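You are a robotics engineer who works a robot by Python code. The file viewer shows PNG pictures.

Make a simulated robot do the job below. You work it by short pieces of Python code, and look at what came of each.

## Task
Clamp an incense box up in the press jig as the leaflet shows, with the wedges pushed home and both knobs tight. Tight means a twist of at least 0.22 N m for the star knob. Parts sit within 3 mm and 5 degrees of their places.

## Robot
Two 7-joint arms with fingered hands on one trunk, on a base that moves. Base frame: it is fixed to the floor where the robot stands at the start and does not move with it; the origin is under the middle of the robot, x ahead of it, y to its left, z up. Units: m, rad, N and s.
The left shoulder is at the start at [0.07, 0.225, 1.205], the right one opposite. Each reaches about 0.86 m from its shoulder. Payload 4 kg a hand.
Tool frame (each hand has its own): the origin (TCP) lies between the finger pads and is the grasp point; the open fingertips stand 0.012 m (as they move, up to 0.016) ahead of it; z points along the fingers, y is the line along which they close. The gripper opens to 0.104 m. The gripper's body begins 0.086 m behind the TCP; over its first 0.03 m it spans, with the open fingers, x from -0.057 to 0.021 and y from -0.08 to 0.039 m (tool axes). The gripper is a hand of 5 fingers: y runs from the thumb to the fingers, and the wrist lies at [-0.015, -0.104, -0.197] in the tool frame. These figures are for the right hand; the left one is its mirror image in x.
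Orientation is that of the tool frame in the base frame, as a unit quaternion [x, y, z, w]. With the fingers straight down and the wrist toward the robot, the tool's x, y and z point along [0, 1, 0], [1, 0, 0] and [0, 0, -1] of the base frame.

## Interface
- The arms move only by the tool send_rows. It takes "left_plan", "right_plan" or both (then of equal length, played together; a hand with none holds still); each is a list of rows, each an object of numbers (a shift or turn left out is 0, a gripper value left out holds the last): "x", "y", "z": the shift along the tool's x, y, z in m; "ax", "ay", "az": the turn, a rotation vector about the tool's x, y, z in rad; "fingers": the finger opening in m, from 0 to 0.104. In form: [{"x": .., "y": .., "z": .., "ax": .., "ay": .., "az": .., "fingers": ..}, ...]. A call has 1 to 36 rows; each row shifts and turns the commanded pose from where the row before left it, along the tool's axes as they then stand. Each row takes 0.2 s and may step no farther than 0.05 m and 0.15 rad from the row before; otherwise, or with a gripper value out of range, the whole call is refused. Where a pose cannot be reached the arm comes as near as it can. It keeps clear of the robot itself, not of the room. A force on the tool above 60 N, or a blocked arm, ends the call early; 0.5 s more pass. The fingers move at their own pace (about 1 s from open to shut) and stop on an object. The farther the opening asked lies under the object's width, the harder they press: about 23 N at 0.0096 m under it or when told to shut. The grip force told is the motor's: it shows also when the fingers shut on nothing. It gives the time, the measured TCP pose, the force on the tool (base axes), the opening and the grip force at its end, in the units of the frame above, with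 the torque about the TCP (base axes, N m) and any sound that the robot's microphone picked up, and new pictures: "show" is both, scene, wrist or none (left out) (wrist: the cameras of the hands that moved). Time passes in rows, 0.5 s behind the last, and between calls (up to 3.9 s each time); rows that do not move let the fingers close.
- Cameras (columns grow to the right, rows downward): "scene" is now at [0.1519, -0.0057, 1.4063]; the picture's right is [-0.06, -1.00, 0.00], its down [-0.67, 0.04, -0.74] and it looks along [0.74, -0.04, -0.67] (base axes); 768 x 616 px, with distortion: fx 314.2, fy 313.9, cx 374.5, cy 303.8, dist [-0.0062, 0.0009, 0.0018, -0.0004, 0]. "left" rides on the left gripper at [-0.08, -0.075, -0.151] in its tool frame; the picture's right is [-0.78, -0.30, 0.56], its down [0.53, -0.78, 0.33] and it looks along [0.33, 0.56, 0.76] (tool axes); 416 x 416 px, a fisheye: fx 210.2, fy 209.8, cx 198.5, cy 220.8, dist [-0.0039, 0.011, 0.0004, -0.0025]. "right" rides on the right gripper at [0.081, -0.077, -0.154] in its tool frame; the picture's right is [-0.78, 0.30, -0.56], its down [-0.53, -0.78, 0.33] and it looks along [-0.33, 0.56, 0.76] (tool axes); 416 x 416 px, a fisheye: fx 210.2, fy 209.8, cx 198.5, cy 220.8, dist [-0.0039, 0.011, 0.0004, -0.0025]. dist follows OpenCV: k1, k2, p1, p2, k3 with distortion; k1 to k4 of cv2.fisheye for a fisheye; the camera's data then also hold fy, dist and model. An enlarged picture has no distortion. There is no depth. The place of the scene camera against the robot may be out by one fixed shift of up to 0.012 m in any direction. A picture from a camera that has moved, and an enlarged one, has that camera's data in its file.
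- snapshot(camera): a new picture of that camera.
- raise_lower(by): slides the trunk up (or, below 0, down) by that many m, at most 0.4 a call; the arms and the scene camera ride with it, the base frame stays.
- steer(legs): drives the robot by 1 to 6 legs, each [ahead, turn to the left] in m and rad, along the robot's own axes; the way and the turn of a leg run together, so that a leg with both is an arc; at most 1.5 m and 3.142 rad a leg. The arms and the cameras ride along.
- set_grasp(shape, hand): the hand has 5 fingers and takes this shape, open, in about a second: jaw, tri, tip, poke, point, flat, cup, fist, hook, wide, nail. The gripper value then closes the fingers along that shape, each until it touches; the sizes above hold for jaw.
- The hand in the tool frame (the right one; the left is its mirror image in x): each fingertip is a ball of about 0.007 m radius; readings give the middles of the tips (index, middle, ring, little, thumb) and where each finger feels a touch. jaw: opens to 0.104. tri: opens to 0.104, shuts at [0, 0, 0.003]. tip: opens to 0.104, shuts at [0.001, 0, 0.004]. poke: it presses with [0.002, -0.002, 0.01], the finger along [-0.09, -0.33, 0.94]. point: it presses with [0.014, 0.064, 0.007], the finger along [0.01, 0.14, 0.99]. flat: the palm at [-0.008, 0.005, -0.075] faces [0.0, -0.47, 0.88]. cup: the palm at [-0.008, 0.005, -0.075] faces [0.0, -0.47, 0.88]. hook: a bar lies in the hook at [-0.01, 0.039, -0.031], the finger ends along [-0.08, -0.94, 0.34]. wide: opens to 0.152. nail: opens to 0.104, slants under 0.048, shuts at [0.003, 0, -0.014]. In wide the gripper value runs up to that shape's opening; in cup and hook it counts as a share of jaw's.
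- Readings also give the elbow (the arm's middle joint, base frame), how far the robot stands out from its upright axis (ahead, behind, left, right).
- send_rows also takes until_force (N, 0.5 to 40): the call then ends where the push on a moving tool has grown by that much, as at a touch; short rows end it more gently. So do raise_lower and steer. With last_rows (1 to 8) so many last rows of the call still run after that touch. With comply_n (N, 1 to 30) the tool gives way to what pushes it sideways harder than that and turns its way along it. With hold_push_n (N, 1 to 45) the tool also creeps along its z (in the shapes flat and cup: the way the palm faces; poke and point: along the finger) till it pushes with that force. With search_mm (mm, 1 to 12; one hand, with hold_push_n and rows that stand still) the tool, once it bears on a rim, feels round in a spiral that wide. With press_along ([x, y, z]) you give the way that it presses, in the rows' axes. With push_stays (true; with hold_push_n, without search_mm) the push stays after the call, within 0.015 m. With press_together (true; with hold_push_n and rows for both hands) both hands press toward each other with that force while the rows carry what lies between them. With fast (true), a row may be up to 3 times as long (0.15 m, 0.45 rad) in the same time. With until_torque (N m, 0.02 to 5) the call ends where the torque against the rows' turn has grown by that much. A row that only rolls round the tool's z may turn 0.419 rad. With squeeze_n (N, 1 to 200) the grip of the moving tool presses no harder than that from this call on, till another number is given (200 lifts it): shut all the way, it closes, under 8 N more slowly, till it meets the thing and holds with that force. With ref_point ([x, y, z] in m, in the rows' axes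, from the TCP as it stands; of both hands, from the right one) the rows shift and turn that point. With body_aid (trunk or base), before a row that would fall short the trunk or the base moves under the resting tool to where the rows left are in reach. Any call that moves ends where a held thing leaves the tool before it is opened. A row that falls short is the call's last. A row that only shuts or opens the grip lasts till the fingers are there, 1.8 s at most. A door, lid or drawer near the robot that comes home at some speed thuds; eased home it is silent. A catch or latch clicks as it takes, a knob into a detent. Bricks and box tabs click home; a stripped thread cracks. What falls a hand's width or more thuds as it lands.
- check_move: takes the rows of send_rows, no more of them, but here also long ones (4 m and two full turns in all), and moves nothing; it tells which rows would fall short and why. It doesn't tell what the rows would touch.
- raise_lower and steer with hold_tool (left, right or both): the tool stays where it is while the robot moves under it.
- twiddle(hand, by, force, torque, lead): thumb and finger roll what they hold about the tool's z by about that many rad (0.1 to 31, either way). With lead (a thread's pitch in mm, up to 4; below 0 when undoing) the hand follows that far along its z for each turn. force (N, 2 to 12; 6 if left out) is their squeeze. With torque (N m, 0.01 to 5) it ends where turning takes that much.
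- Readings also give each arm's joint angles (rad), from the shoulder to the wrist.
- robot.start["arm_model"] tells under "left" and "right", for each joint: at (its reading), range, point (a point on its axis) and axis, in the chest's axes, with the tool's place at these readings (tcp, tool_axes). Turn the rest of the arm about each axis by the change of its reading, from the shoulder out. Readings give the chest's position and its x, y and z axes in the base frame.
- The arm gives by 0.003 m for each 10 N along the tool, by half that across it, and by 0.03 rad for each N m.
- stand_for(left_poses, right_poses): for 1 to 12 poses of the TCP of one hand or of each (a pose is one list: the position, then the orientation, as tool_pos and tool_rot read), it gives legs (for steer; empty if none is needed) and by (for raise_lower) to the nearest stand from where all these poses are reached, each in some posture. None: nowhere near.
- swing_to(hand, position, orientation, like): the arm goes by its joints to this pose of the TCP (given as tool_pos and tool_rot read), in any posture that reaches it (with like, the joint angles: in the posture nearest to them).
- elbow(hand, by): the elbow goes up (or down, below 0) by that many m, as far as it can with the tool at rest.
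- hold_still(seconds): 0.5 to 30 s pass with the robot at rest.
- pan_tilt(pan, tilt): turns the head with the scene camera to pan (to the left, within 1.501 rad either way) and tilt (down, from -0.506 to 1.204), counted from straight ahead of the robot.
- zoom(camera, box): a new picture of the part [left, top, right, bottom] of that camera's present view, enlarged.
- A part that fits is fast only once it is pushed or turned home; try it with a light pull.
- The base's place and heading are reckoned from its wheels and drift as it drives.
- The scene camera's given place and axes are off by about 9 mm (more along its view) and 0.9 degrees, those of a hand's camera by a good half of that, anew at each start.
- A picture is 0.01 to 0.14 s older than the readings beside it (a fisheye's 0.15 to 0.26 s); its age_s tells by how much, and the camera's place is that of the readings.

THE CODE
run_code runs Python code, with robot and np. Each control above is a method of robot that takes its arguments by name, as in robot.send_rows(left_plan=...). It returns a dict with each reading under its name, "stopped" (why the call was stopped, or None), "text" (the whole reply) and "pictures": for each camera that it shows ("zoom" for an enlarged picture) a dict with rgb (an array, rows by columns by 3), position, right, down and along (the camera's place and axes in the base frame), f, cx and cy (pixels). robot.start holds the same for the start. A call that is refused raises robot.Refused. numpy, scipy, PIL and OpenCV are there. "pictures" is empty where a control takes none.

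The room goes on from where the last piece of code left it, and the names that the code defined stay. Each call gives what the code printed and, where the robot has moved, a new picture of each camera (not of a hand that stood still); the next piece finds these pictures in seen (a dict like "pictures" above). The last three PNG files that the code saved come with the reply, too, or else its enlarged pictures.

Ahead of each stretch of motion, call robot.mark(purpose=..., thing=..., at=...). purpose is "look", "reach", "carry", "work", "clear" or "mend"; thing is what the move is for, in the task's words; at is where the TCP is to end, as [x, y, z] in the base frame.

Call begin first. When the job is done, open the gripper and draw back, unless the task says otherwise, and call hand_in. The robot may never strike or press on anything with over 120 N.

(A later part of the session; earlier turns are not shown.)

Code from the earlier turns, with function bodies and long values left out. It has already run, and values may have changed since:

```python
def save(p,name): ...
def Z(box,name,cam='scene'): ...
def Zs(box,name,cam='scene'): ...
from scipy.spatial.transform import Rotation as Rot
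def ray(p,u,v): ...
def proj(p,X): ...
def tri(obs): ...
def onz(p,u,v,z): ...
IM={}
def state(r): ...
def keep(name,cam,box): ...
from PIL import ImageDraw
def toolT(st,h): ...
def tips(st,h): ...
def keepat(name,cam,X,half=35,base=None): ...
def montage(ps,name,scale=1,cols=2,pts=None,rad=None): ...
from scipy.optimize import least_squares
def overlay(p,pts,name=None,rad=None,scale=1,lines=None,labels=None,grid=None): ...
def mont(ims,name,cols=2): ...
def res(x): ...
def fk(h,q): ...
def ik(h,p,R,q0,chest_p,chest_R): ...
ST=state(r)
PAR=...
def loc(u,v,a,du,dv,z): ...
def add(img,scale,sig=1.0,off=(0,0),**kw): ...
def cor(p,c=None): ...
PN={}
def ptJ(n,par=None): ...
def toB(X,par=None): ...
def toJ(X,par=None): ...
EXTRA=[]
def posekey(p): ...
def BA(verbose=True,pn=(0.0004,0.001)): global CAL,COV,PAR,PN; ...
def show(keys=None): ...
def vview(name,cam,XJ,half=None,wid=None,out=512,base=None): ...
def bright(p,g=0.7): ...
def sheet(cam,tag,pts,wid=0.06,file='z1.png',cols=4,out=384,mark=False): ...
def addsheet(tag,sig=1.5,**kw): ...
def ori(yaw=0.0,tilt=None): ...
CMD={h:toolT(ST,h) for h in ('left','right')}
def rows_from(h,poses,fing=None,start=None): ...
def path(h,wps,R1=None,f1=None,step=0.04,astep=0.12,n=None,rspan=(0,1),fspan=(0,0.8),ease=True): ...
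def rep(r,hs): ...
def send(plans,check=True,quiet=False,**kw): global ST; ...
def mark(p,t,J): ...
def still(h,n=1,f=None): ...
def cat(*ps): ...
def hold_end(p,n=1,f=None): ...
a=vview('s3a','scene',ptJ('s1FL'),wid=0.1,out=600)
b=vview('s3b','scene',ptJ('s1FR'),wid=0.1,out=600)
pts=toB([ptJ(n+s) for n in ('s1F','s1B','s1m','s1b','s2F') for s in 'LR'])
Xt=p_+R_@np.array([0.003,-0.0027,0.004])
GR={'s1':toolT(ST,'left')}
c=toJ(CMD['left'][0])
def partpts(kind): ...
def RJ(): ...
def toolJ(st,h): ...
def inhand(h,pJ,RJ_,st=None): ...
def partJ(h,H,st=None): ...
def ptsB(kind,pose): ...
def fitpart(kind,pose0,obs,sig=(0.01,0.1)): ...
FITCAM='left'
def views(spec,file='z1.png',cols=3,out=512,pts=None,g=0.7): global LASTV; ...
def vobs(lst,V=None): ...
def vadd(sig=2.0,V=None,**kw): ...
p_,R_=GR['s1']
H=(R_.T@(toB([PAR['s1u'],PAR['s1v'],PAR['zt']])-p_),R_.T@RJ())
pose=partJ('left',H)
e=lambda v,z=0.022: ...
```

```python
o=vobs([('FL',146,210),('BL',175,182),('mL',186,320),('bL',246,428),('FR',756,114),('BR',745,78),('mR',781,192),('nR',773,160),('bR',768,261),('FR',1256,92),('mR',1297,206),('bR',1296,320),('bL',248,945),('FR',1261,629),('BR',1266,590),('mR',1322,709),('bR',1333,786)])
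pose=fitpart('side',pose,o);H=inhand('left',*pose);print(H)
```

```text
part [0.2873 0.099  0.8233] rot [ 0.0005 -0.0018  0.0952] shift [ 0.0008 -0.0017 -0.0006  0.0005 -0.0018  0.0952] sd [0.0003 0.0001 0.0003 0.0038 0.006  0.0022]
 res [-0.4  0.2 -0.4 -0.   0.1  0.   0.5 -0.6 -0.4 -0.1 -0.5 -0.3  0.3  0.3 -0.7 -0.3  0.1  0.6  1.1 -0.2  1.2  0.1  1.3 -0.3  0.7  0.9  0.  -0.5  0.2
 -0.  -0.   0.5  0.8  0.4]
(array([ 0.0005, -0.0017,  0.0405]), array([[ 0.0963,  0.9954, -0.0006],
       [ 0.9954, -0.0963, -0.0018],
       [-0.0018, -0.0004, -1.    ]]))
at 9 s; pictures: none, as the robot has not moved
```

```python
def toolfor(H,pJ,RJp=None):
    Rp=np.eye(3) if RJp is None else RJp
    Rt=Rp@H[1].T;return np.array(pJ,float)-Rt@H[0],RJ()@Rt
tp,tR=toolfor(H,[0.025,0,0.835]);print(tp)
p1=path('left',[[0.25,0.088,0.895],[0.09,0.012,0.918],[tp[0]+0.004,tp[1],0.915],[tp[0]-0.0005,tp[1],0.905],tp],tR,step=0.035,rspan=(0,0.7))
print(toJ(np.array([p for p,_ in p1[0]])))
r=send({'left':p1})
```

```text
[ 0.0267 -0.0006  0.8755]
[[ 0.2803  0.0966  0.8724]
 [ 0.2675  0.0933  0.8846]
 [ 0.2504  0.0881  0.8949]
 [ 0.2293  0.0799  0.9007]
 [ 0.205   0.0678  0.9063]
 [ 0.1782  0.053   0.9111]
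 [ 0.1498  0.0374  0.9148]
 [ 0.1209  0.0233  0.9171]
 [ 0.0926  0.0127  0.918 ]
 [ 0.0626  0.0049  0.9176]
 [ 0.0371 -0.0001  0.916 ]
 [ 0.0262 -0.0006  0.904 ]
 [ 0.0263 -0.0006  0.8873]
 [ 0.0267 -0.0006  0.8755]]
t 12.5 stopped: None
left J [ 0.0276 -0.0014  0.8744] cmd [ 0.0267 -0.0006  0.8755] rotJ [ 0.0001  0.0028 -0.0945] err [0.0007 0.001  0.0019]
  F [ 0.7484 -0.5743 -0.2   ] T [-0.0218 -0.018   0.03  ] open 0.0 grip 12.1 q [0.67, 0.389, -1.122, 2.128, 0.216, -1.73, 1.122] elbow [-0.14  0.31  0.96]
  tips [[-0.0062, 0.0051, 0.004], [0.0099, 0.0062, 0.0028], [0.0283, 0.0045, -0.0003], [0.0422, 0.0016, -0.0119], [-0.0011, -0.009, 0.0024]]
  > left_touch: [[-0.0072, 0.0018, 0.0045], [0.0099, 0.0001, 0.0027], [0.0274, -0.0009, -0.0007], -, [0.0, -0.0037, 0.0024]]
  > left joints allow a turn about the tool's z of: [4.363, -0.349]
at 12 s; pictures: scene, left
```

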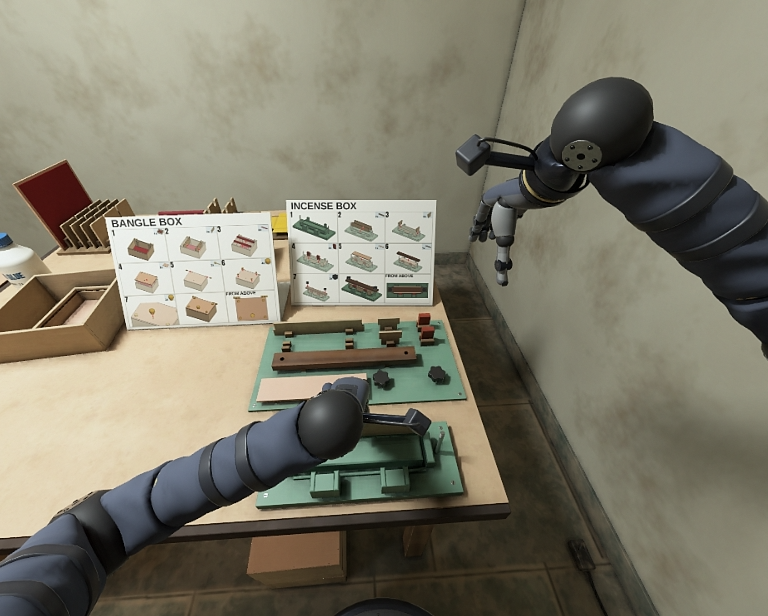

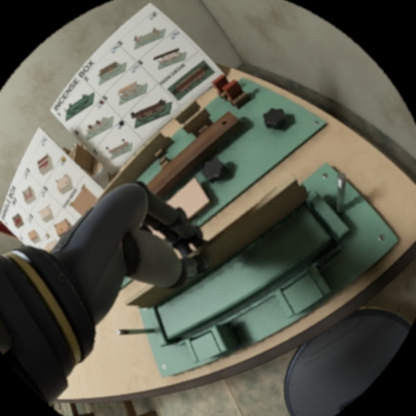

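```python
pose=partJ('left',H);print(pose[0],Rot.from_matrix(pose[1]).as_rotvec())
JP=['scFL','scFR','scBL','scBR','rodL','rodR','cFL','cFR','fL','fR','eiL','eiR','eoL','eoR','wRoL','wRiL','wRoR','wRiR','wFoL','wFiL','wFoR','wFiR','poL','poR','piL','piR']
def jpts(): return toB(np.array([ptJ(n) for n in JP]))
views([('a5L','left',[.026,.118,.845],.09),('a5R','left',[.026,-.118,.845],.09),('c5R','right',[.026,-.118,.845],.09),('a5c','left',[-.02,.135,.84],.1),('a5d','left',[-.03,-.14,.83],.1),('a5e','left',[-.045,-.06,.83],.08)],pts=np.r_[ptsB('side',pose),jpts()])
```

```text
[ 0.0259 -0.0008  0.8339] [0.0007 0.001  0.0019]
at 12 s; pictures: z1.png
```

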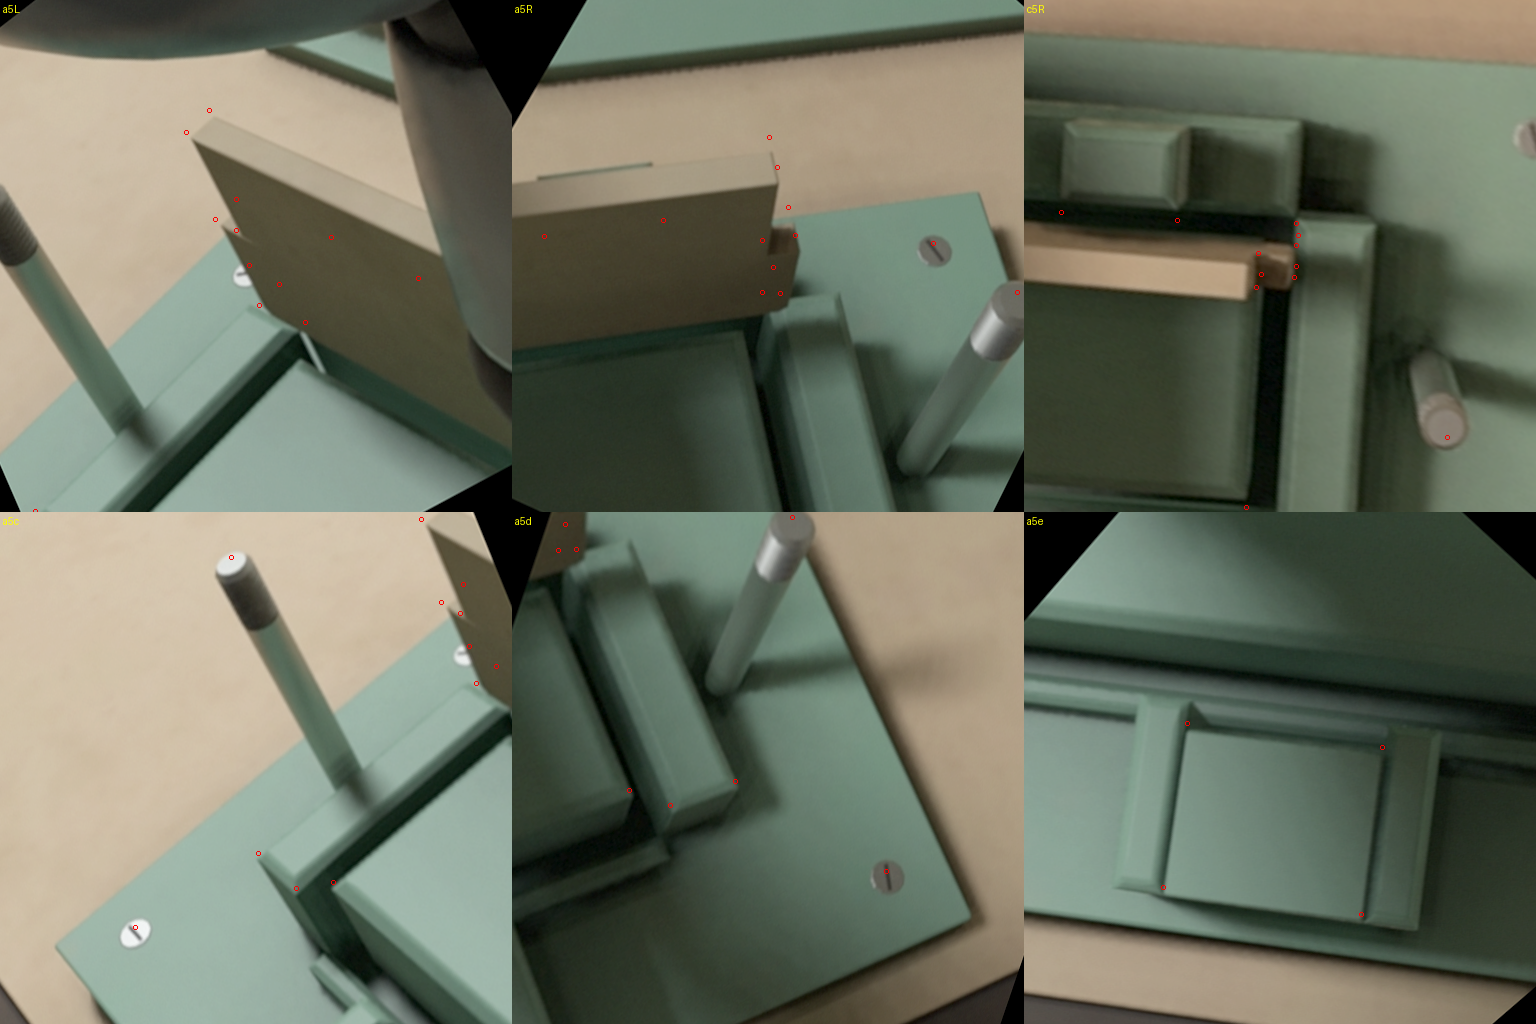

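```python
vadd(scBR=(934,251),bBR=(978,192),rodL=(232,564),scFL=(135,933),bFL=(56,945),eoL=(259,860),eiL=(298,895),cFL=(334,889),rodR=(792,525),scFR=(887,877),bFR=(971,916),eiR=(672,812),eoR=(739,786),cFR=(631,796),wRiR=(1189,731),wRoR=(1383,754),wFiR=(1164,894),wFoR=(1362,921))
vadd(rodR=(1446,427),cFR=(1248,498),poR=(1182,209),fR=(1299,212))
o=vobs([('FL',192,138),('BL',214,116),('mL',222,226),('FR',778,183),('BR',770,152),('mR',799,252),('nR',794,224),('bR',788,308),('FR',1246,299),('BR',1248,263),('mR',1288,288)])
BA(pn=(0.0006,0.0018));show('x0 y0 th zb zt zc zr rv cu fu0 eu ev0 cv s1u s1v s1a s2u sh st wu0 wu1 zw')
for a in ('a5L','a5R','c5R'): IM[a]['pk']=posekey(IM[a])
print(PN[IM['a5L']['pk']],PN[IM['c5R']['pk']])
pose=partJ('left',H);print(pose[0]);pose=fitpart('side',pose,o)
```

```text
cost 101.5 n 854
[[-0.0161 -0.0068  0.      0.0104 -0.0009  0.0041]
 [ 0.0012  0.0018 -0.0157 -0.0044 -0.0005  0.0019]
 [-0.0047  0.0031  0.0003  0.0039  0.0049 -0.0014]]
[[0.0009 0.0008 0.0007 0.0014 0.0016 0.0016]
 [0.0005 0.0005 0.0007 0.0017 0.0016 0.0015]
 [0.0007 0.0008 0.0009 0.0025 0.0023 0.0018]]
big: [('c5R', 'rodR', [2.4, 0.5]), ('c5R', 'poR', [-2.3, 0.3]), ('l0t', 'tip(mm)', [-1.4, -2.8]), ('l2e2FR', 'e2FR', [2.2, -0.9]), ('l2f', 'tip(mm)', [1.4, 0.8]), ('l2f', 'tip(mm)', [-2.1, 1.9]), ('l2plBR', 'plBR', [-2.6, 0.4]), ('l2plFL', 'plFL', [0.2, 2.2]), ('l2w2FL', 'w2FL', [-1.5, -3.3]), ('l2w2FL', 'w2FR', [2.9, -0.8]), ('s0c', 'bFL', [-0.2, -3.0]), ('s1hl', 'tip(mm)', [1.2, -0.2])]
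{'x0': 0.7514, 'y0': 0.0773, 'th': 0.0956, 'zb': 0.797, 'zt': 0.787, 'zc': 0.8222, 'zr': 0.8728, 'rv': 0.1484, 'cu': 0.0233, 'fu0': 0.0303, 'eu': 0.0287, 'ev0': 0.1213, 'cv': 0.1146, 's1u': 0.2865, 's1v': 0.1004, 's1a': 0.0003, 's2u': 0.3369, 'sh': 0.0456, 'st': 0.0027, 'wu0': -0.0661, 'wu1': -0.0401, 'zw': 0.8306}
[ 0.0003  0.      0.0009  0.0005 -0.001   0.0008] [-0.0003 -0.0001  0.0001  0.      0.0011  0.0003]
[ 0.0258 -0.0008  0.8339]
part [ 0.0247 -0.0006  0.8351] rot [-0.022   0.0035 -0.0194] shift [-0.0011  0.0002  0.0011 -0.0227  0.0025 -0.0217] sd [0.0003 0.0001 0.0003 0.0038 0.0078 0.0021]
 res [-0.3  0.   0.5  0.4 -0.1 -0.3  0.   0.2  0.5 -0.1  0.4 -0.3 -0.5 -0.9 -0.7  0.8  0.2  0.2  0.3  0.6  0.1  0.4]
at 12 s; pictures: none, as the robot has not moved
```

```python
def cmd_for(h,pose,pJ,RJp=None):
    """commanded tool pose (jig pos, base R) that brings the part from pose to the target"""
    Rp=np.eye(3) if RJp is None else RJp;D=Rp@pose[1].T
    return np.array(pJ,float)+D@(toJ(CMD[h][0])-pose[0]),RJ()@D@RJ().T@CMD[h][1]
def line(pJs,R,f=None): return [(toB(p),R) for p in pJs],[f]+[None]*(len(pJs)-1)
def down(p0,dz,step,R,f=None):
    n=max(1,int(np.ceil(abs(dz)/step-1e-6)));return line([np.array(p0)+[0,0,-dz*(i+1)/n] for i in range(n)],R,f)
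H=inhand('left',*pose)
tp,tR=cmd_for('left',pose,[0.0268,0,0.831])
r=send({'left':cat(line([tp],tR),down(tp,0.036,0.004,tR))},until_force=5)
pose2=partJ('left',H);print(pose2[0],Rot.from_matrix(pose2[1]).as_rotvec())
```

```text
t 13.9 stopped: stopped in row 5 (left hand): the force on the tool changed by as much as was asked; the commanded pose now lies on the row's line, as far along as the tool got
left J [ 0.0291 -0.0005  0.8651] cmd [ 0.0291 -0.0005  0.8651] rotJ [ 0.0227  0.0017 -0.0786] err [-0. -0.  0.]
  F [0.555  0.5496 0.1   ] T [ 0.    0.   -0.05] open 0.0 grip 11.7 q [0.663, 0.377, -1.14, 2.1, 0.187, -1.731, 1.126] elbow [-0.14  0.3   0.96]
  tips [[-0.0056, 0.0063, 0.0051], [0.0099, 0.0062, 0.0028], [0.0272, 0.0042, 0.0001], [0.0422, 0.0016, -0.0119], [-0.0011, -0.009, 0.0024]]
  > left_touch: [[-0.0064, 0.0016, 0.0038], [0.0105, -0.0001, 0.0026], [0.0272, -0.002, -0.0007], -, [0.0005, -0.0039, 0.0033]]
  > left joints allow a turn about the tool's z of: [4.363, -0.349]
  > stopped in row 5 (left hand): the force on the tool changed by as much as was asked; the commanded pose now lies on the row's line, as far along as the tool got
[0.0263 0.0012 0.8258] [ 0.0006  0.0014 -0.0039]
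at 14 s; pictures: scene, left
```

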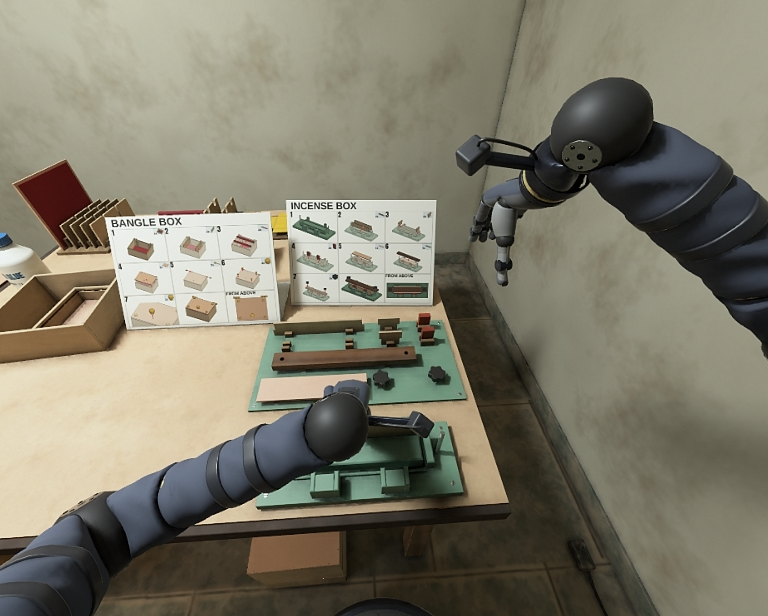

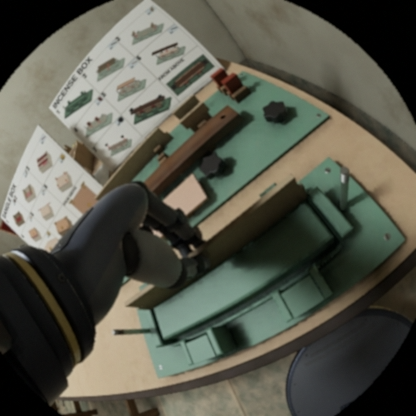

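```python
pose=partJ('left',H)
views([('a6L','left',[.026,.118,.84],.08),('a6R','left',[.026,-.118,.84],.08),('c6R','right',[.026,-.118,.835],.08),('a6c','left',[-.02,.135,.84],.1),('a6d','left',[-.01,-.14,.83],.12),('b6R','scene',[.026,-.11,.83],.08)],pts=np.r_[ptsB('side',pose),jpts()],out=640,g=0.55)
```

```text
at 14 s; pictures: z1.png
```

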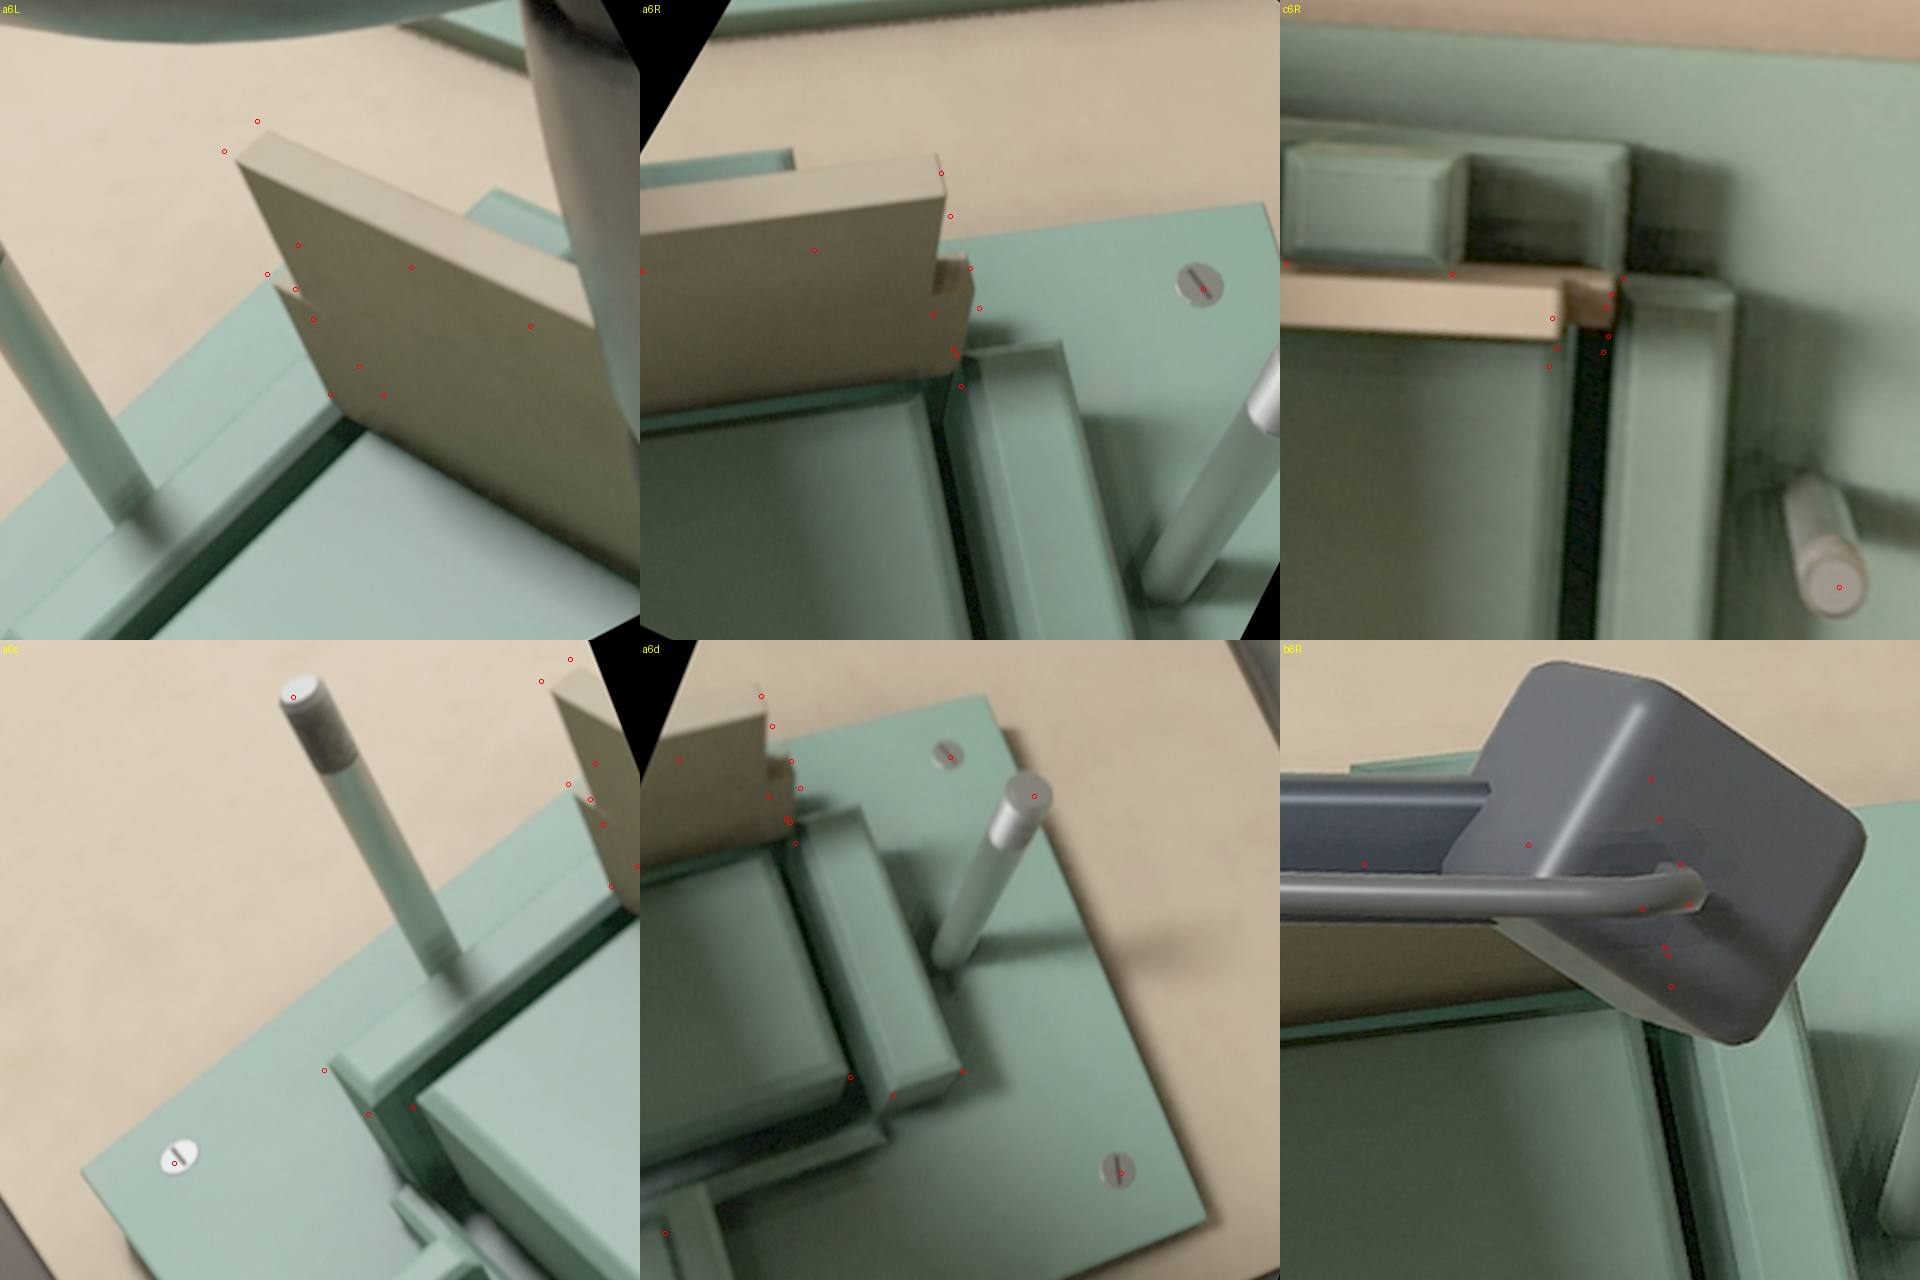

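```python
def refine(sig=(0.001,0.003),V=None,keepobs=True,**kw):
    o=vobs([(n.rstrip('_'),u,v) for n,(u,v) in kw.items()],V)
    for a in (V or LASTV)[0]: IM[a]['pk']=posekey(IM[a])
    for pk in {IM[a]['pk'] for a,_,_,_ in o}:
        oo=[x for x in o if IM[x[0]]['pk']==pk]
        def f(x):
            PN[pk]=x;r=[]
            for a,n,u,v in oo:
                c=cor(IM[a]);X=toB(ptJ(n));r+=list((proj(c,X)[0]-[u,v])*((X-c['position'])@c['along'])/c['f']/0.0003)
            return np.r_[r,x[:3]/sig[0],x[3:]/sig[1]]
        s=least_squares(f,np.zeros(6),x_scale=0.001);f(s.x);print('cam',pk[0],s.x,'res',s.fun[:-6].round(1))
    if keepobs:
        for a,n,u,v in o: add(a,1,2.0,**{n:(u,v)})
refine(scBR=(1200,284),bBR=(1262,203),rodL=(299,690),scFL=(179,1157),bFL=(81,1170),eoL=(329,1063),eiL=(372,1107),cFL=(417,1100),rodR=(1028,794),scFR=(1118,1170),bFR=(1206,1218),eiR=(890,1098),eoR=(962,1068),cFR=(848,1075),rodR_=(1835,586),poR=(1458,272))
o=vobs([('FL',235,161),('BL',267,131),('mL',273,285),('FR',946,195),('BR',936,154),('mR',975,290),('nR',967,254),('bR',958,375),('FR',1560,340),('BR',1563,287),('mR',1612,330)])
pose=fitpart('side',pose,o);print(inhand('left',*pose))
```

```text
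cam left [-0.0004 -0.0006  0.0001 -0.0004  0.0016  0.002 ] res [-0.   0.8  1.2 -0.1 -0.4  0.9  0.2  0.1 -0.9 -0.9 -0.4  0.5  0.4  0.4  0.1  0.2  1.2 -0.  -0.6  1.1  0.3  0.4 -0.3 -3.5 -1.4  0.5 -0.7 -0.4]
cam right [ 0.     -0.0001  0.0006  0.0006  0.0004  0.002 ] res [ 1.8 -0.1 -1.7  0.1]
part [0.0263 0.0004 0.8238] rot [0.0009 0.0287 0.0125] shift [-0.     -0.0008 -0.0019  0.0004  0.0273  0.0163] sd [0.0003 0.0001 0.0003 0.0038 0.0079 0.0023]
 res [-0.2 -0.3  0.3  0.1 -0.1  0.2 -0.1  0.1 -0.1 -0.1  0.2  0.7 -0.4 -0.2  0.3 -0.4 -0.  -0.4 -0.1  0.3  0.1 -0.1]
(array([-0.0002, -0.0028,  0.0413]), array([[ 0.0902,  0.9956,  0.0242],
       [ 0.9955, -0.0909,  0.0261],
       [ 0.0281,  0.0217, -0.9994]]))
at 14 s; pictures: none, as the robot has not moved
```

```python
H=inhand('left',*pose)
tp,tR=cmd_for('left',pose,[0.0268,0,0.8235],Rot.from_rotvec([0,0.01,0]).as_matrix())
r=send({'left':cat(line([tp],tR),down(tp,0.028,0.004,tR))},until_force=9)
pose2=partJ('left',H);print(pose2[0],Rot.from_matrix(pose2[1]).as_rotvec())
```

```text
t 15.9 stopped: None
left J [ 0.0284 -0.0017  0.8392] cmd [ 0.0288 -0.0009  0.8368] rotJ [ 0.0219 -0.0152 -0.0899] err [-0.0005  0.002   0.0009]
  F [-0.5782  0.2563  3.5   ] T [ 0.0128  0.0289 -0.05  ] open 0.0 grip 12.6 q [0.621, 0.394, -1.175, 2.063, 0.124, -1.648, 1.136] elbow [-0.15  0.31  0.95]
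  tips [[-0.007, 0.0064, 0.0037], [0.0125, 0.0049, 0.0041], [0.0287, 0.0027, 0.0002], [0.0422, 0.0016, -0.0119], [-0.0001, -0.0103, 0.0025]]
  > left_touch: [[-0.0071, 0.0013, 0.0037], [0.0107, 0.0004, 0.0039], [0.027, -0.0019, 0.0014], -, [-0.0015, -0.0062, 0.0048]]
  > left joints allow a turn about the tool's z of: [4.363, -0.524]
[ 0.0264 -0.0007  0.7979] [-0.0005  0.012   0.0009]
at 16 s; pictures: scene, left
```

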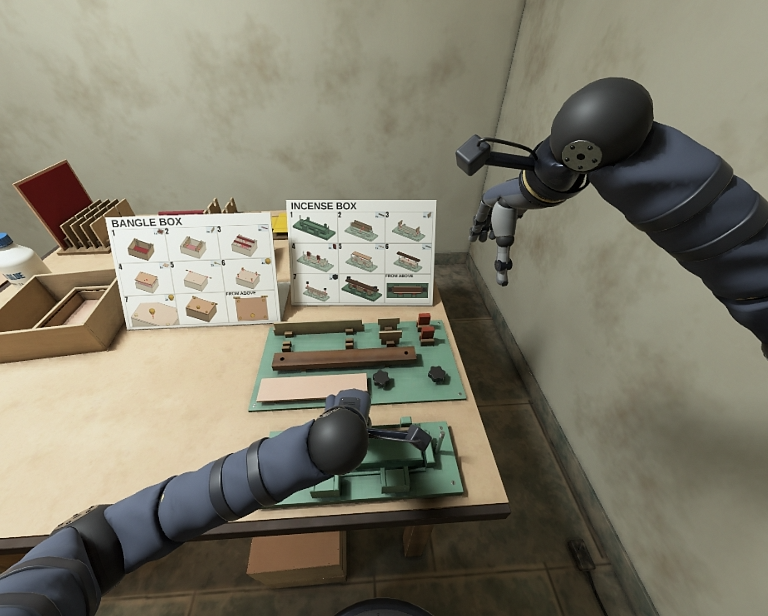

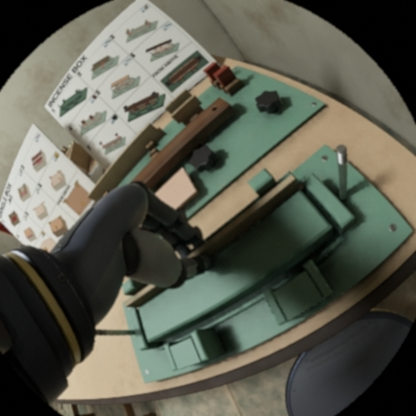

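```python
pose=(np.array([0.0268,0,PAR['zb']]),np.eye(3))
views([('a7L','left',[.026,.118,.83],.08),('a7R','left',[.026,-.125,.83],.08),('c7R','right',[.026,-.118,.835],.08),('a7c','left',[-.02,.135,.84],.1),('a7d','left',[-.01,-.14,.83],.12)],pts=np.r_[ptsB('side',pose),jpts()],out=512,g=0.55)
```

```text
at 16 s; pictures: z1.png
```

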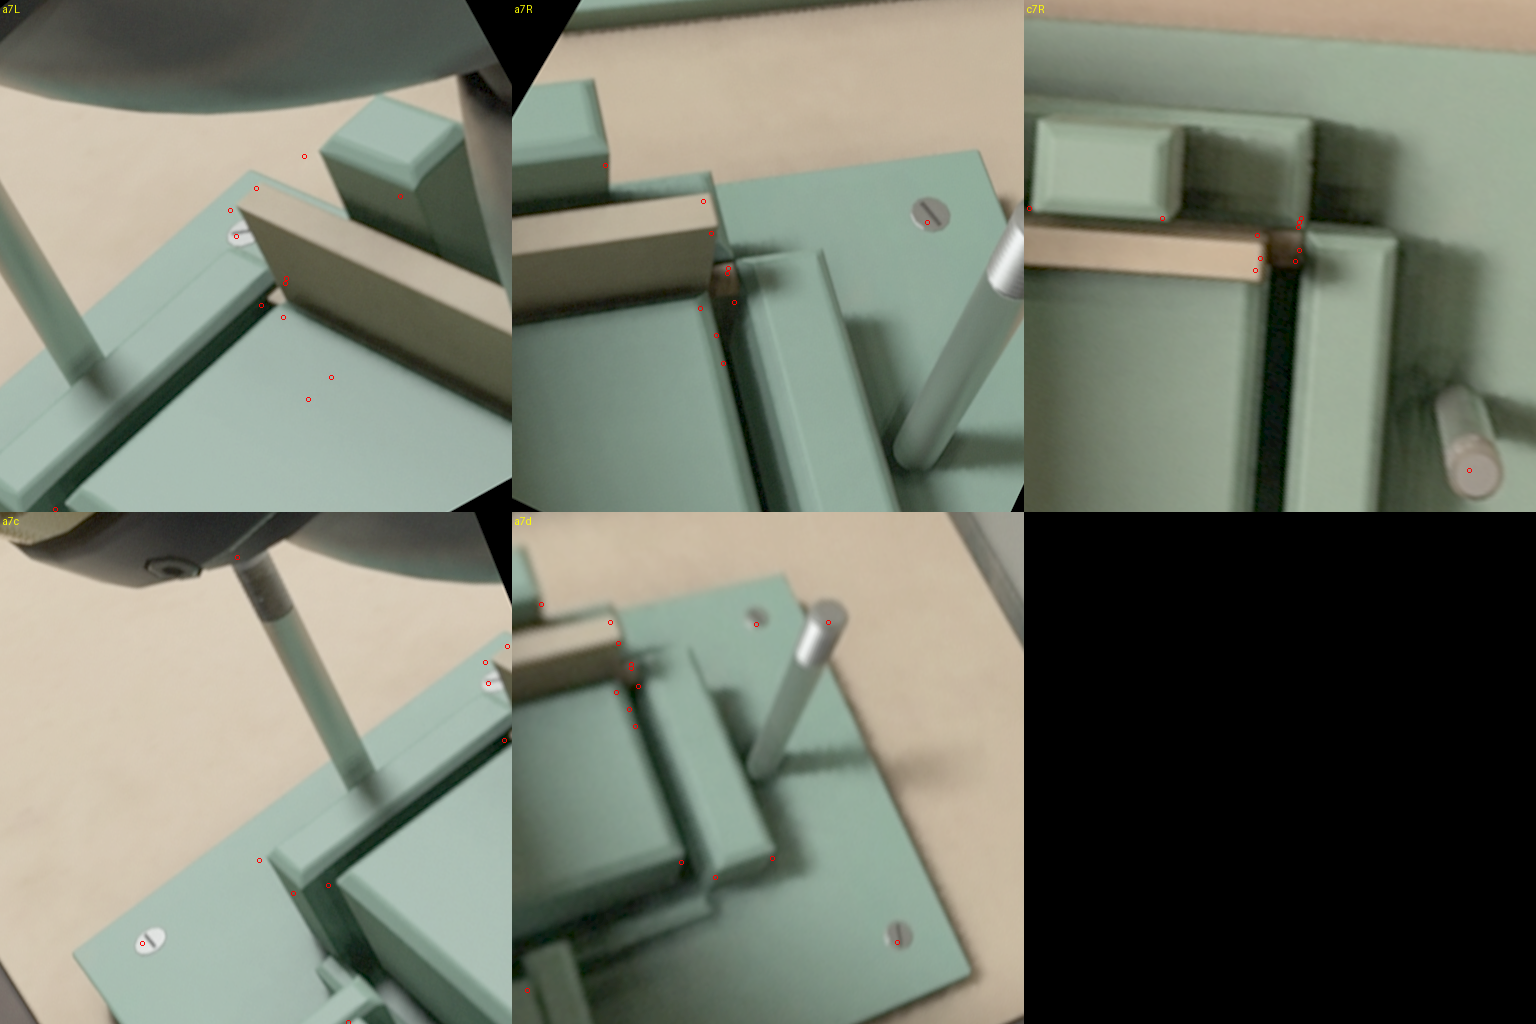

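```python
refine(scBR=(931,214),bBR=(978,150),scFL=(150,941),bFL=(74,954),eoL=(268,857),eiL=(303,890),cFL=(337,882),rodR=(830,613),scFR=(899,935),bFR=(972,972),poL=(320,152),piL=(414,192),poR=(609,154),rodR_=(1475,473))
o=vobs([('FL',239,207),('BL',267,184),('mL',269,302),('FR',717,226),('BR',709,194),('mR',739,292),('FR',1263,281),('BR',1265,241)])
fitpart('side',pose,o)
print('cheek',[toJ(onz(cor(IM['s1a']),(u+.5)/2-.5,(v+.5)/2-.5,z)) for u,v,z in ((711,742,.8335),(768,739,.8335),(505,793,.803))])
c=toJ(CMD['left'][0])
mark('clear','first long side',c+[0,0,0.04])
r=send({'left':cat(still('left',1,0.02),line([c+[0,0,0.008],c+[0,0,0.025]],CMD['left'][1]))},quiet=True)
mark('reach','second long side',[0.339,0.0995,0.829])
r=send({'left':path('left',[[0.045,0.004,0.89],[0.18,0.05,0.905],[0.325,0.096,0.885],[0.3385,0.0995,0.855]],ori(-0.085),0.022)})
```

```text
cam left [-0.0018  0.0004 -0.0003  0.0021 -0.0003  0.0005] res [-0.4  0.1  0.6 -0.7  0.9  0.7 -1.3 -1.5  0.4  0.9 -0.1  0.4  0.8  0.7  0.1  0.4 -0.   0.4 -0.8  0.2 -1.1 -0.1 -0.1 -0.6  0.5 -0.2]
cam right [ 0.0001  0.0003 -0.      0.0012 -0.0002 -0.0002] res [-0.1 -0. ]
part [ 0.0267 -0.      0.7971] rot [ 0.0024 -0.0114  0.0009] shift [-0.0001 -0.      0.0002  0.0024 -0.0114  0.0009] sd [0.0005 0.0002 0.0004 0.0047 0.0124 0.0027]
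 res [ 0.2  0.1 -1.1  0.1  0.9 -0.2  0.  -0.6  0.1 -0.2  0.2  1.  -0.3 -0.9 -0.2 -0.1]
cheek [array([-0.0365,  0.0837,  0.8335]), array([-0.0365,  0.0755,  0.8335]), array([-0.0303,  0.1194,  0.803 ])]
t 21.0 stopped: None
left J [0.3381 0.1    0.8537] cmd [0.3385 0.0995 0.855 ] rotJ [-0.0015 -0.0013 -0.0786] err [-0.0015 -0.0013  0.0064]
  F [1.5599 0.5537 0.3   ] T [0.001 0.01  0.   ] open 0.0218 grip 0.2 q [1.056, 0.188, -0.883, 0.833, 0.56, -1.004, 0.445] elbow [-0.05  0.25  1.05]
  tips [[-0.0055, 0.0181, 0.0039], [0.0112, 0.0176, 0.0034], [0.0277, 0.0192, -0.0006], [0.0432, 0.0205, -0.012], [0.0002, -0.0194, 0.0035]]
  > left joints allow a turn about the tool's z of: [0.698, -0.873]
at 21 s; pictures: scene, left
```

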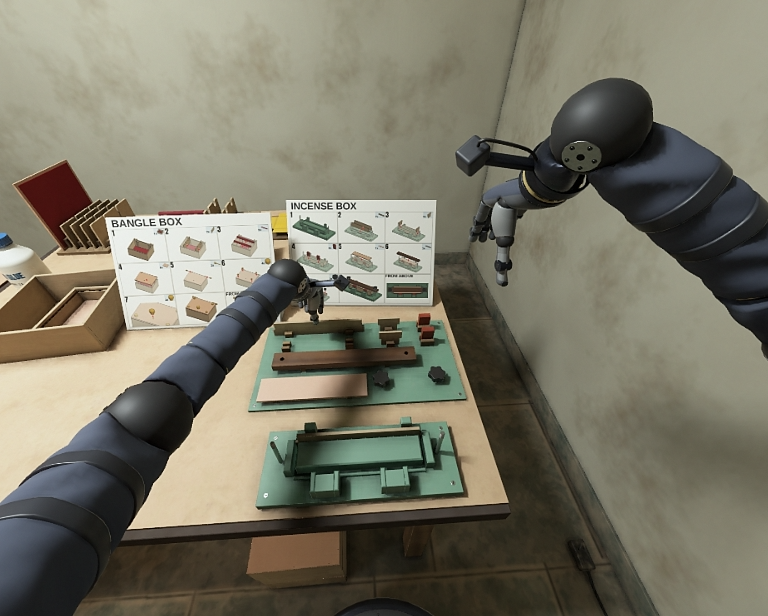

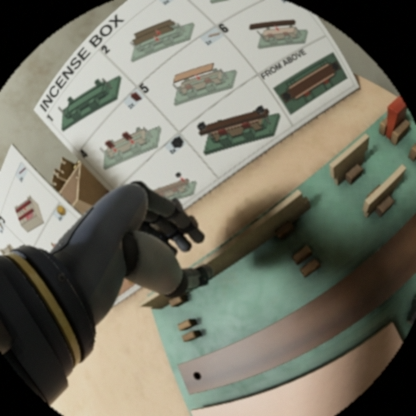

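```python
p=path('left',[[0.3385,0.0995,0.829]],None,0.016,step=0.014)
r=send({'left':hold_end(p,1,0.0)},squeeze_n=14)
assert sum(1 for t in r['text'].split('left_touch:')[1].split('\n')[0].split('[')[2:])>=3
H=inhand('left',np.array([PAR['s2u'],PAR['s2v'],PAR['zt']]),np.eye(3));print(H)
mark('carry','second long side',[-0.025,0,0.838])
c=toJ(CMD['left'][0])
tp,tR=toolfor(H,[-0.0268,0,0.846])
r=send({'left':cat(line([c+[0,0,0.006],c+[0,0,0.016]],CMD['left'][1]))},quiet=True)
p1=path('left',[c+[-0.003,0,0.035],[0.27,0.075,0.895],[0.10,0.008,0.918],[0.0,tp[1],0.915],[tp[0],tp[1],0.90],tp],tR,step=0.035)
r=send({'left':p1})
pose=partJ('left',H)
views([('a8L','left',[-.026,.118,.865],.09),('a8R','left',[-.026,-.118,.865],.09),('c8R','right',[-.026,-.125,.85],.1),('a8c','left',[-.03,.14,.81],.1),('a8d','left',[-.01,-.14,.83],.13),('a8e','left',[-.045,-.06,.83],.08)],pts=np.r_[ptsB('side',pose),jpts()],out=512,g=0.6)
```

```text
t 22.8 stopped: None
left J [0.3385 0.1014 0.8299] cmd [0.3385 0.0995 0.829 ] rotJ [-0.0015 -0.0013 -0.0786] err [-0.0015 -0.0013  0.0064]
  F [0.6354 0.3409 0.1   ] T [ 0.0109  0.009  -0.03  ] open 0.0 grip 14.2 q [1.04, 0.164, -0.885, 0.761, 0.552, -0.937, 0.429] elbow [-0.05  0.24  1.05]
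  tips [[-0.0069, 0.0056, 0.0047], [0.0116, 0.0063, 0.0027], [0.0281, 0.0037, 0.0006], [0.0432, 0.0031, -0.0121], [-0.0002, -0.0098, 0.0033]]
  > left_touch: [[-0.0062, 0.0011, 0.0044], [0.0101, 0.0003, 0.0028], [0.0281, -0.0013, 0.0008], -, [0.0003, -0.0049, 0.0025]]
  > left joints allow a turn about the tool's z of: [0.524, -0.698]
(array([-0.0011, -0.0016,  0.0429]), array([[ 0.0785,  0.9969, -0.0014],
       [ 0.9969, -0.0785,  0.0014],
       [ 0.0013, -0.0015, -1.    ]]))
t 27.4 stopped: None
left J [-0.0245  0.0009  0.89  ] cmd [-0.0252  0.0011  0.8889] rotJ [-0.0015 -0.0013 -0.0786] err [0. 0. 0.]
  F [-0.7868  0.1759  0.5   ] T [ 0.0389 -0.0138  0.03  ] open 0.0 grip 14.0 q [0.642, 0.386, -1.182, 2.293, 0.164, -1.883, 1.204] elbow [-0.15  0.3   0.96]
  tips [[-0.0056, 0.0073, 0.005], [0.0111, 0.0061, 0.0039], [0.0276, 0.0029, -0.0004], [0.0432, 0.0031, -0.0121], [-0.0014, -0.0086, 0.0029]]
  > left_touch: [[-0.0066, 0.0031, 0.0056], [0.0105, 0.0002, 0.0027], [0.0269, -0.0032, -0.0011], -, [0.0004, -0.0049, 0.0033]]
  > left joints allow a turn about the tool's z of: [4.538, -0.175]
at 27 s; pictures: scene, left, z1.png
```

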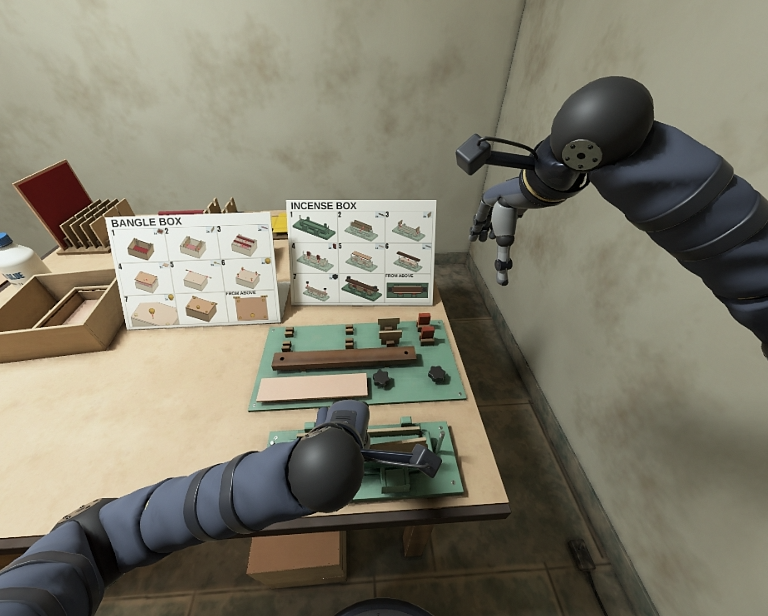

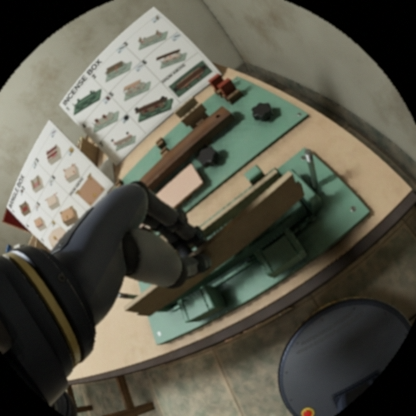

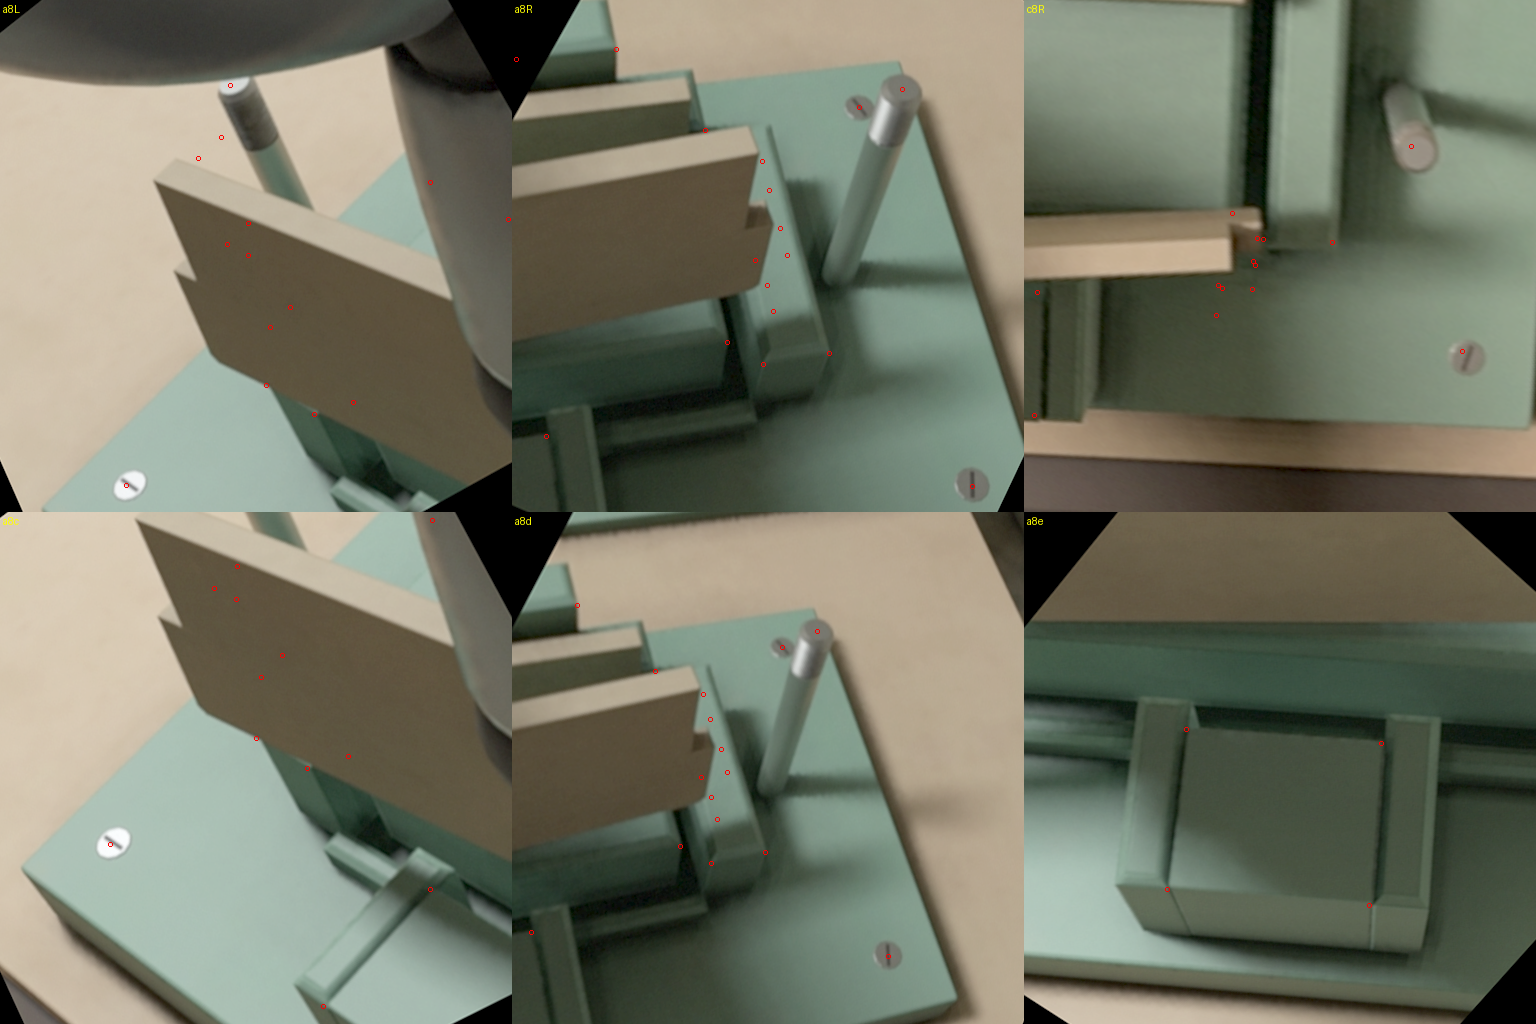

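```python
refine(scFL=(129,485),rodL=(233,84),rodR=(901,90),scFR=(972,484),bBR=(899,62),eoR=(830,352),eiR=(763,362),cFR=(727,340),scFL_=(113,842),bFL=(23,868),bFR=(957,999),wRiR=(1188,728),wRoR=(1384,740),wFiR=(1169,887),wFoR=(1374,902),rodR_=(1416,150),scFR_=(1467,357))
o=vobs([('FL',154,180),('BL',176,158),('mL',174,270),('bL',214,359),('FR',758,154),('BR',750,126),('mR',774,224),('nR',766,201),('bR',759,286),('FR',1231,270),('BR',1231,239),('mR',1262,243)])
pose=fitpart('side',pose,o);H=inhand('left',*pose);print(H)
```

```text
cam right [-0.0001  0.0003 -0.0003  0.0016 -0.0018  0.0001] res [-0.1  0.8 -0.  -0.8]
cam left [-0.0007  0.0004  0.0006 -0.001  -0.0004  0.0002] res [ 0.7  0.1  1.   0.6  0.6 -0.8  0.   0.6  0.3 -1.4 -0.7  0.3  0.2  0.7  0.2  0.7  0.5  0.9 -1.9 -1.4 -0.2 -1.2  0.4 -0.2 -0.3  0.8  0.3 -0.1 -1.4
  0.5]
part [-0.0294  0.0005  0.8478] rot [0.0371 0.0556 0.0857] shift [-0.0032  0.0006  0.0006  0.0371  0.0556  0.0857] sd [0.0002 0.0001 0.0003 0.0034 0.0062 0.0021]
 res [-0.4  0.   0.   0.2  0.3  0.3  0.1 -0.5  1.  -0.4 -0.1  0.4  0.2  0.2 -0.6 -0.9  0.   0.7 -0.5 -0.7 -0.7 -0.6 -0.6  0.8]
(array([-0.0007, -0.0048,  0.0422]), array([[ 0.1645,  0.9859, -0.0315],
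       [ 0.9848, -0.1624,  0.0611],
       [ 0.0551, -0.041 , -0.9976]]))
at 27 s; pictures: none, as the robot has not moved
```

```python
tp,tR=cmd_for('left',pose,[-0.0272,0,0.830])
r=send({'left':path('left',[tp],tR,step=0.008,astep=0.04,rspan=(0,0.75))})
pose=partJ('left',H);print(pose[0],Rot.from_matrix(pose[1]).as_rotvec())
views([('a9L','left',[-.03,.122,.84],.11),('a9R','left',[-.02,-.13,.84],.12),('c9R','right',[-.026,-.125,.85],.1)],pts=np.r_[ptsB('side',pose),jpts()],out=640,g=0.6)
```

```text
t 28.6 stopped: None
left J [-0.0254  0.0026  0.8702] cmd [-0.0252  0.0018  0.8712] rotJ [-0.0383 -0.0591 -0.1648] err [-0.0019 -0.0006 -0.0005]
  F [-0.0859 -0.8959  0.    ] T [ 0.01  -0.001  0.   ] open 0.0 grip 14.1 q [0.597, 0.475, -1.223, 2.309, 0.099, -1.702, 1.182] elbow [-0.16  0.34  0.96]
  tips [[-0.0056, 0.0073, 0.005], [0.0111, 0.0061, 0.0039], [0.0276, 0.0029, -0.0004], [0.0432, 0.0031, -0.0121], [-0.0014, -0.0086, 0.0029]]
  > left_touch: [[-0.0071, 0.0031, 0.0049], [0.0097, -0.0007, 0.0026], [0.0273, -0.0032, -0.0016], -, [0.0002, -0.0043, 0.0028]]
  > left joints allow a turn about the tool's z of: [4.712, -0.349]
[-0.0279  0.0008  0.8278] [-0.0019 -0.0006 -0.0005]
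at 29 s; pictures: scene, left, z1.png
```

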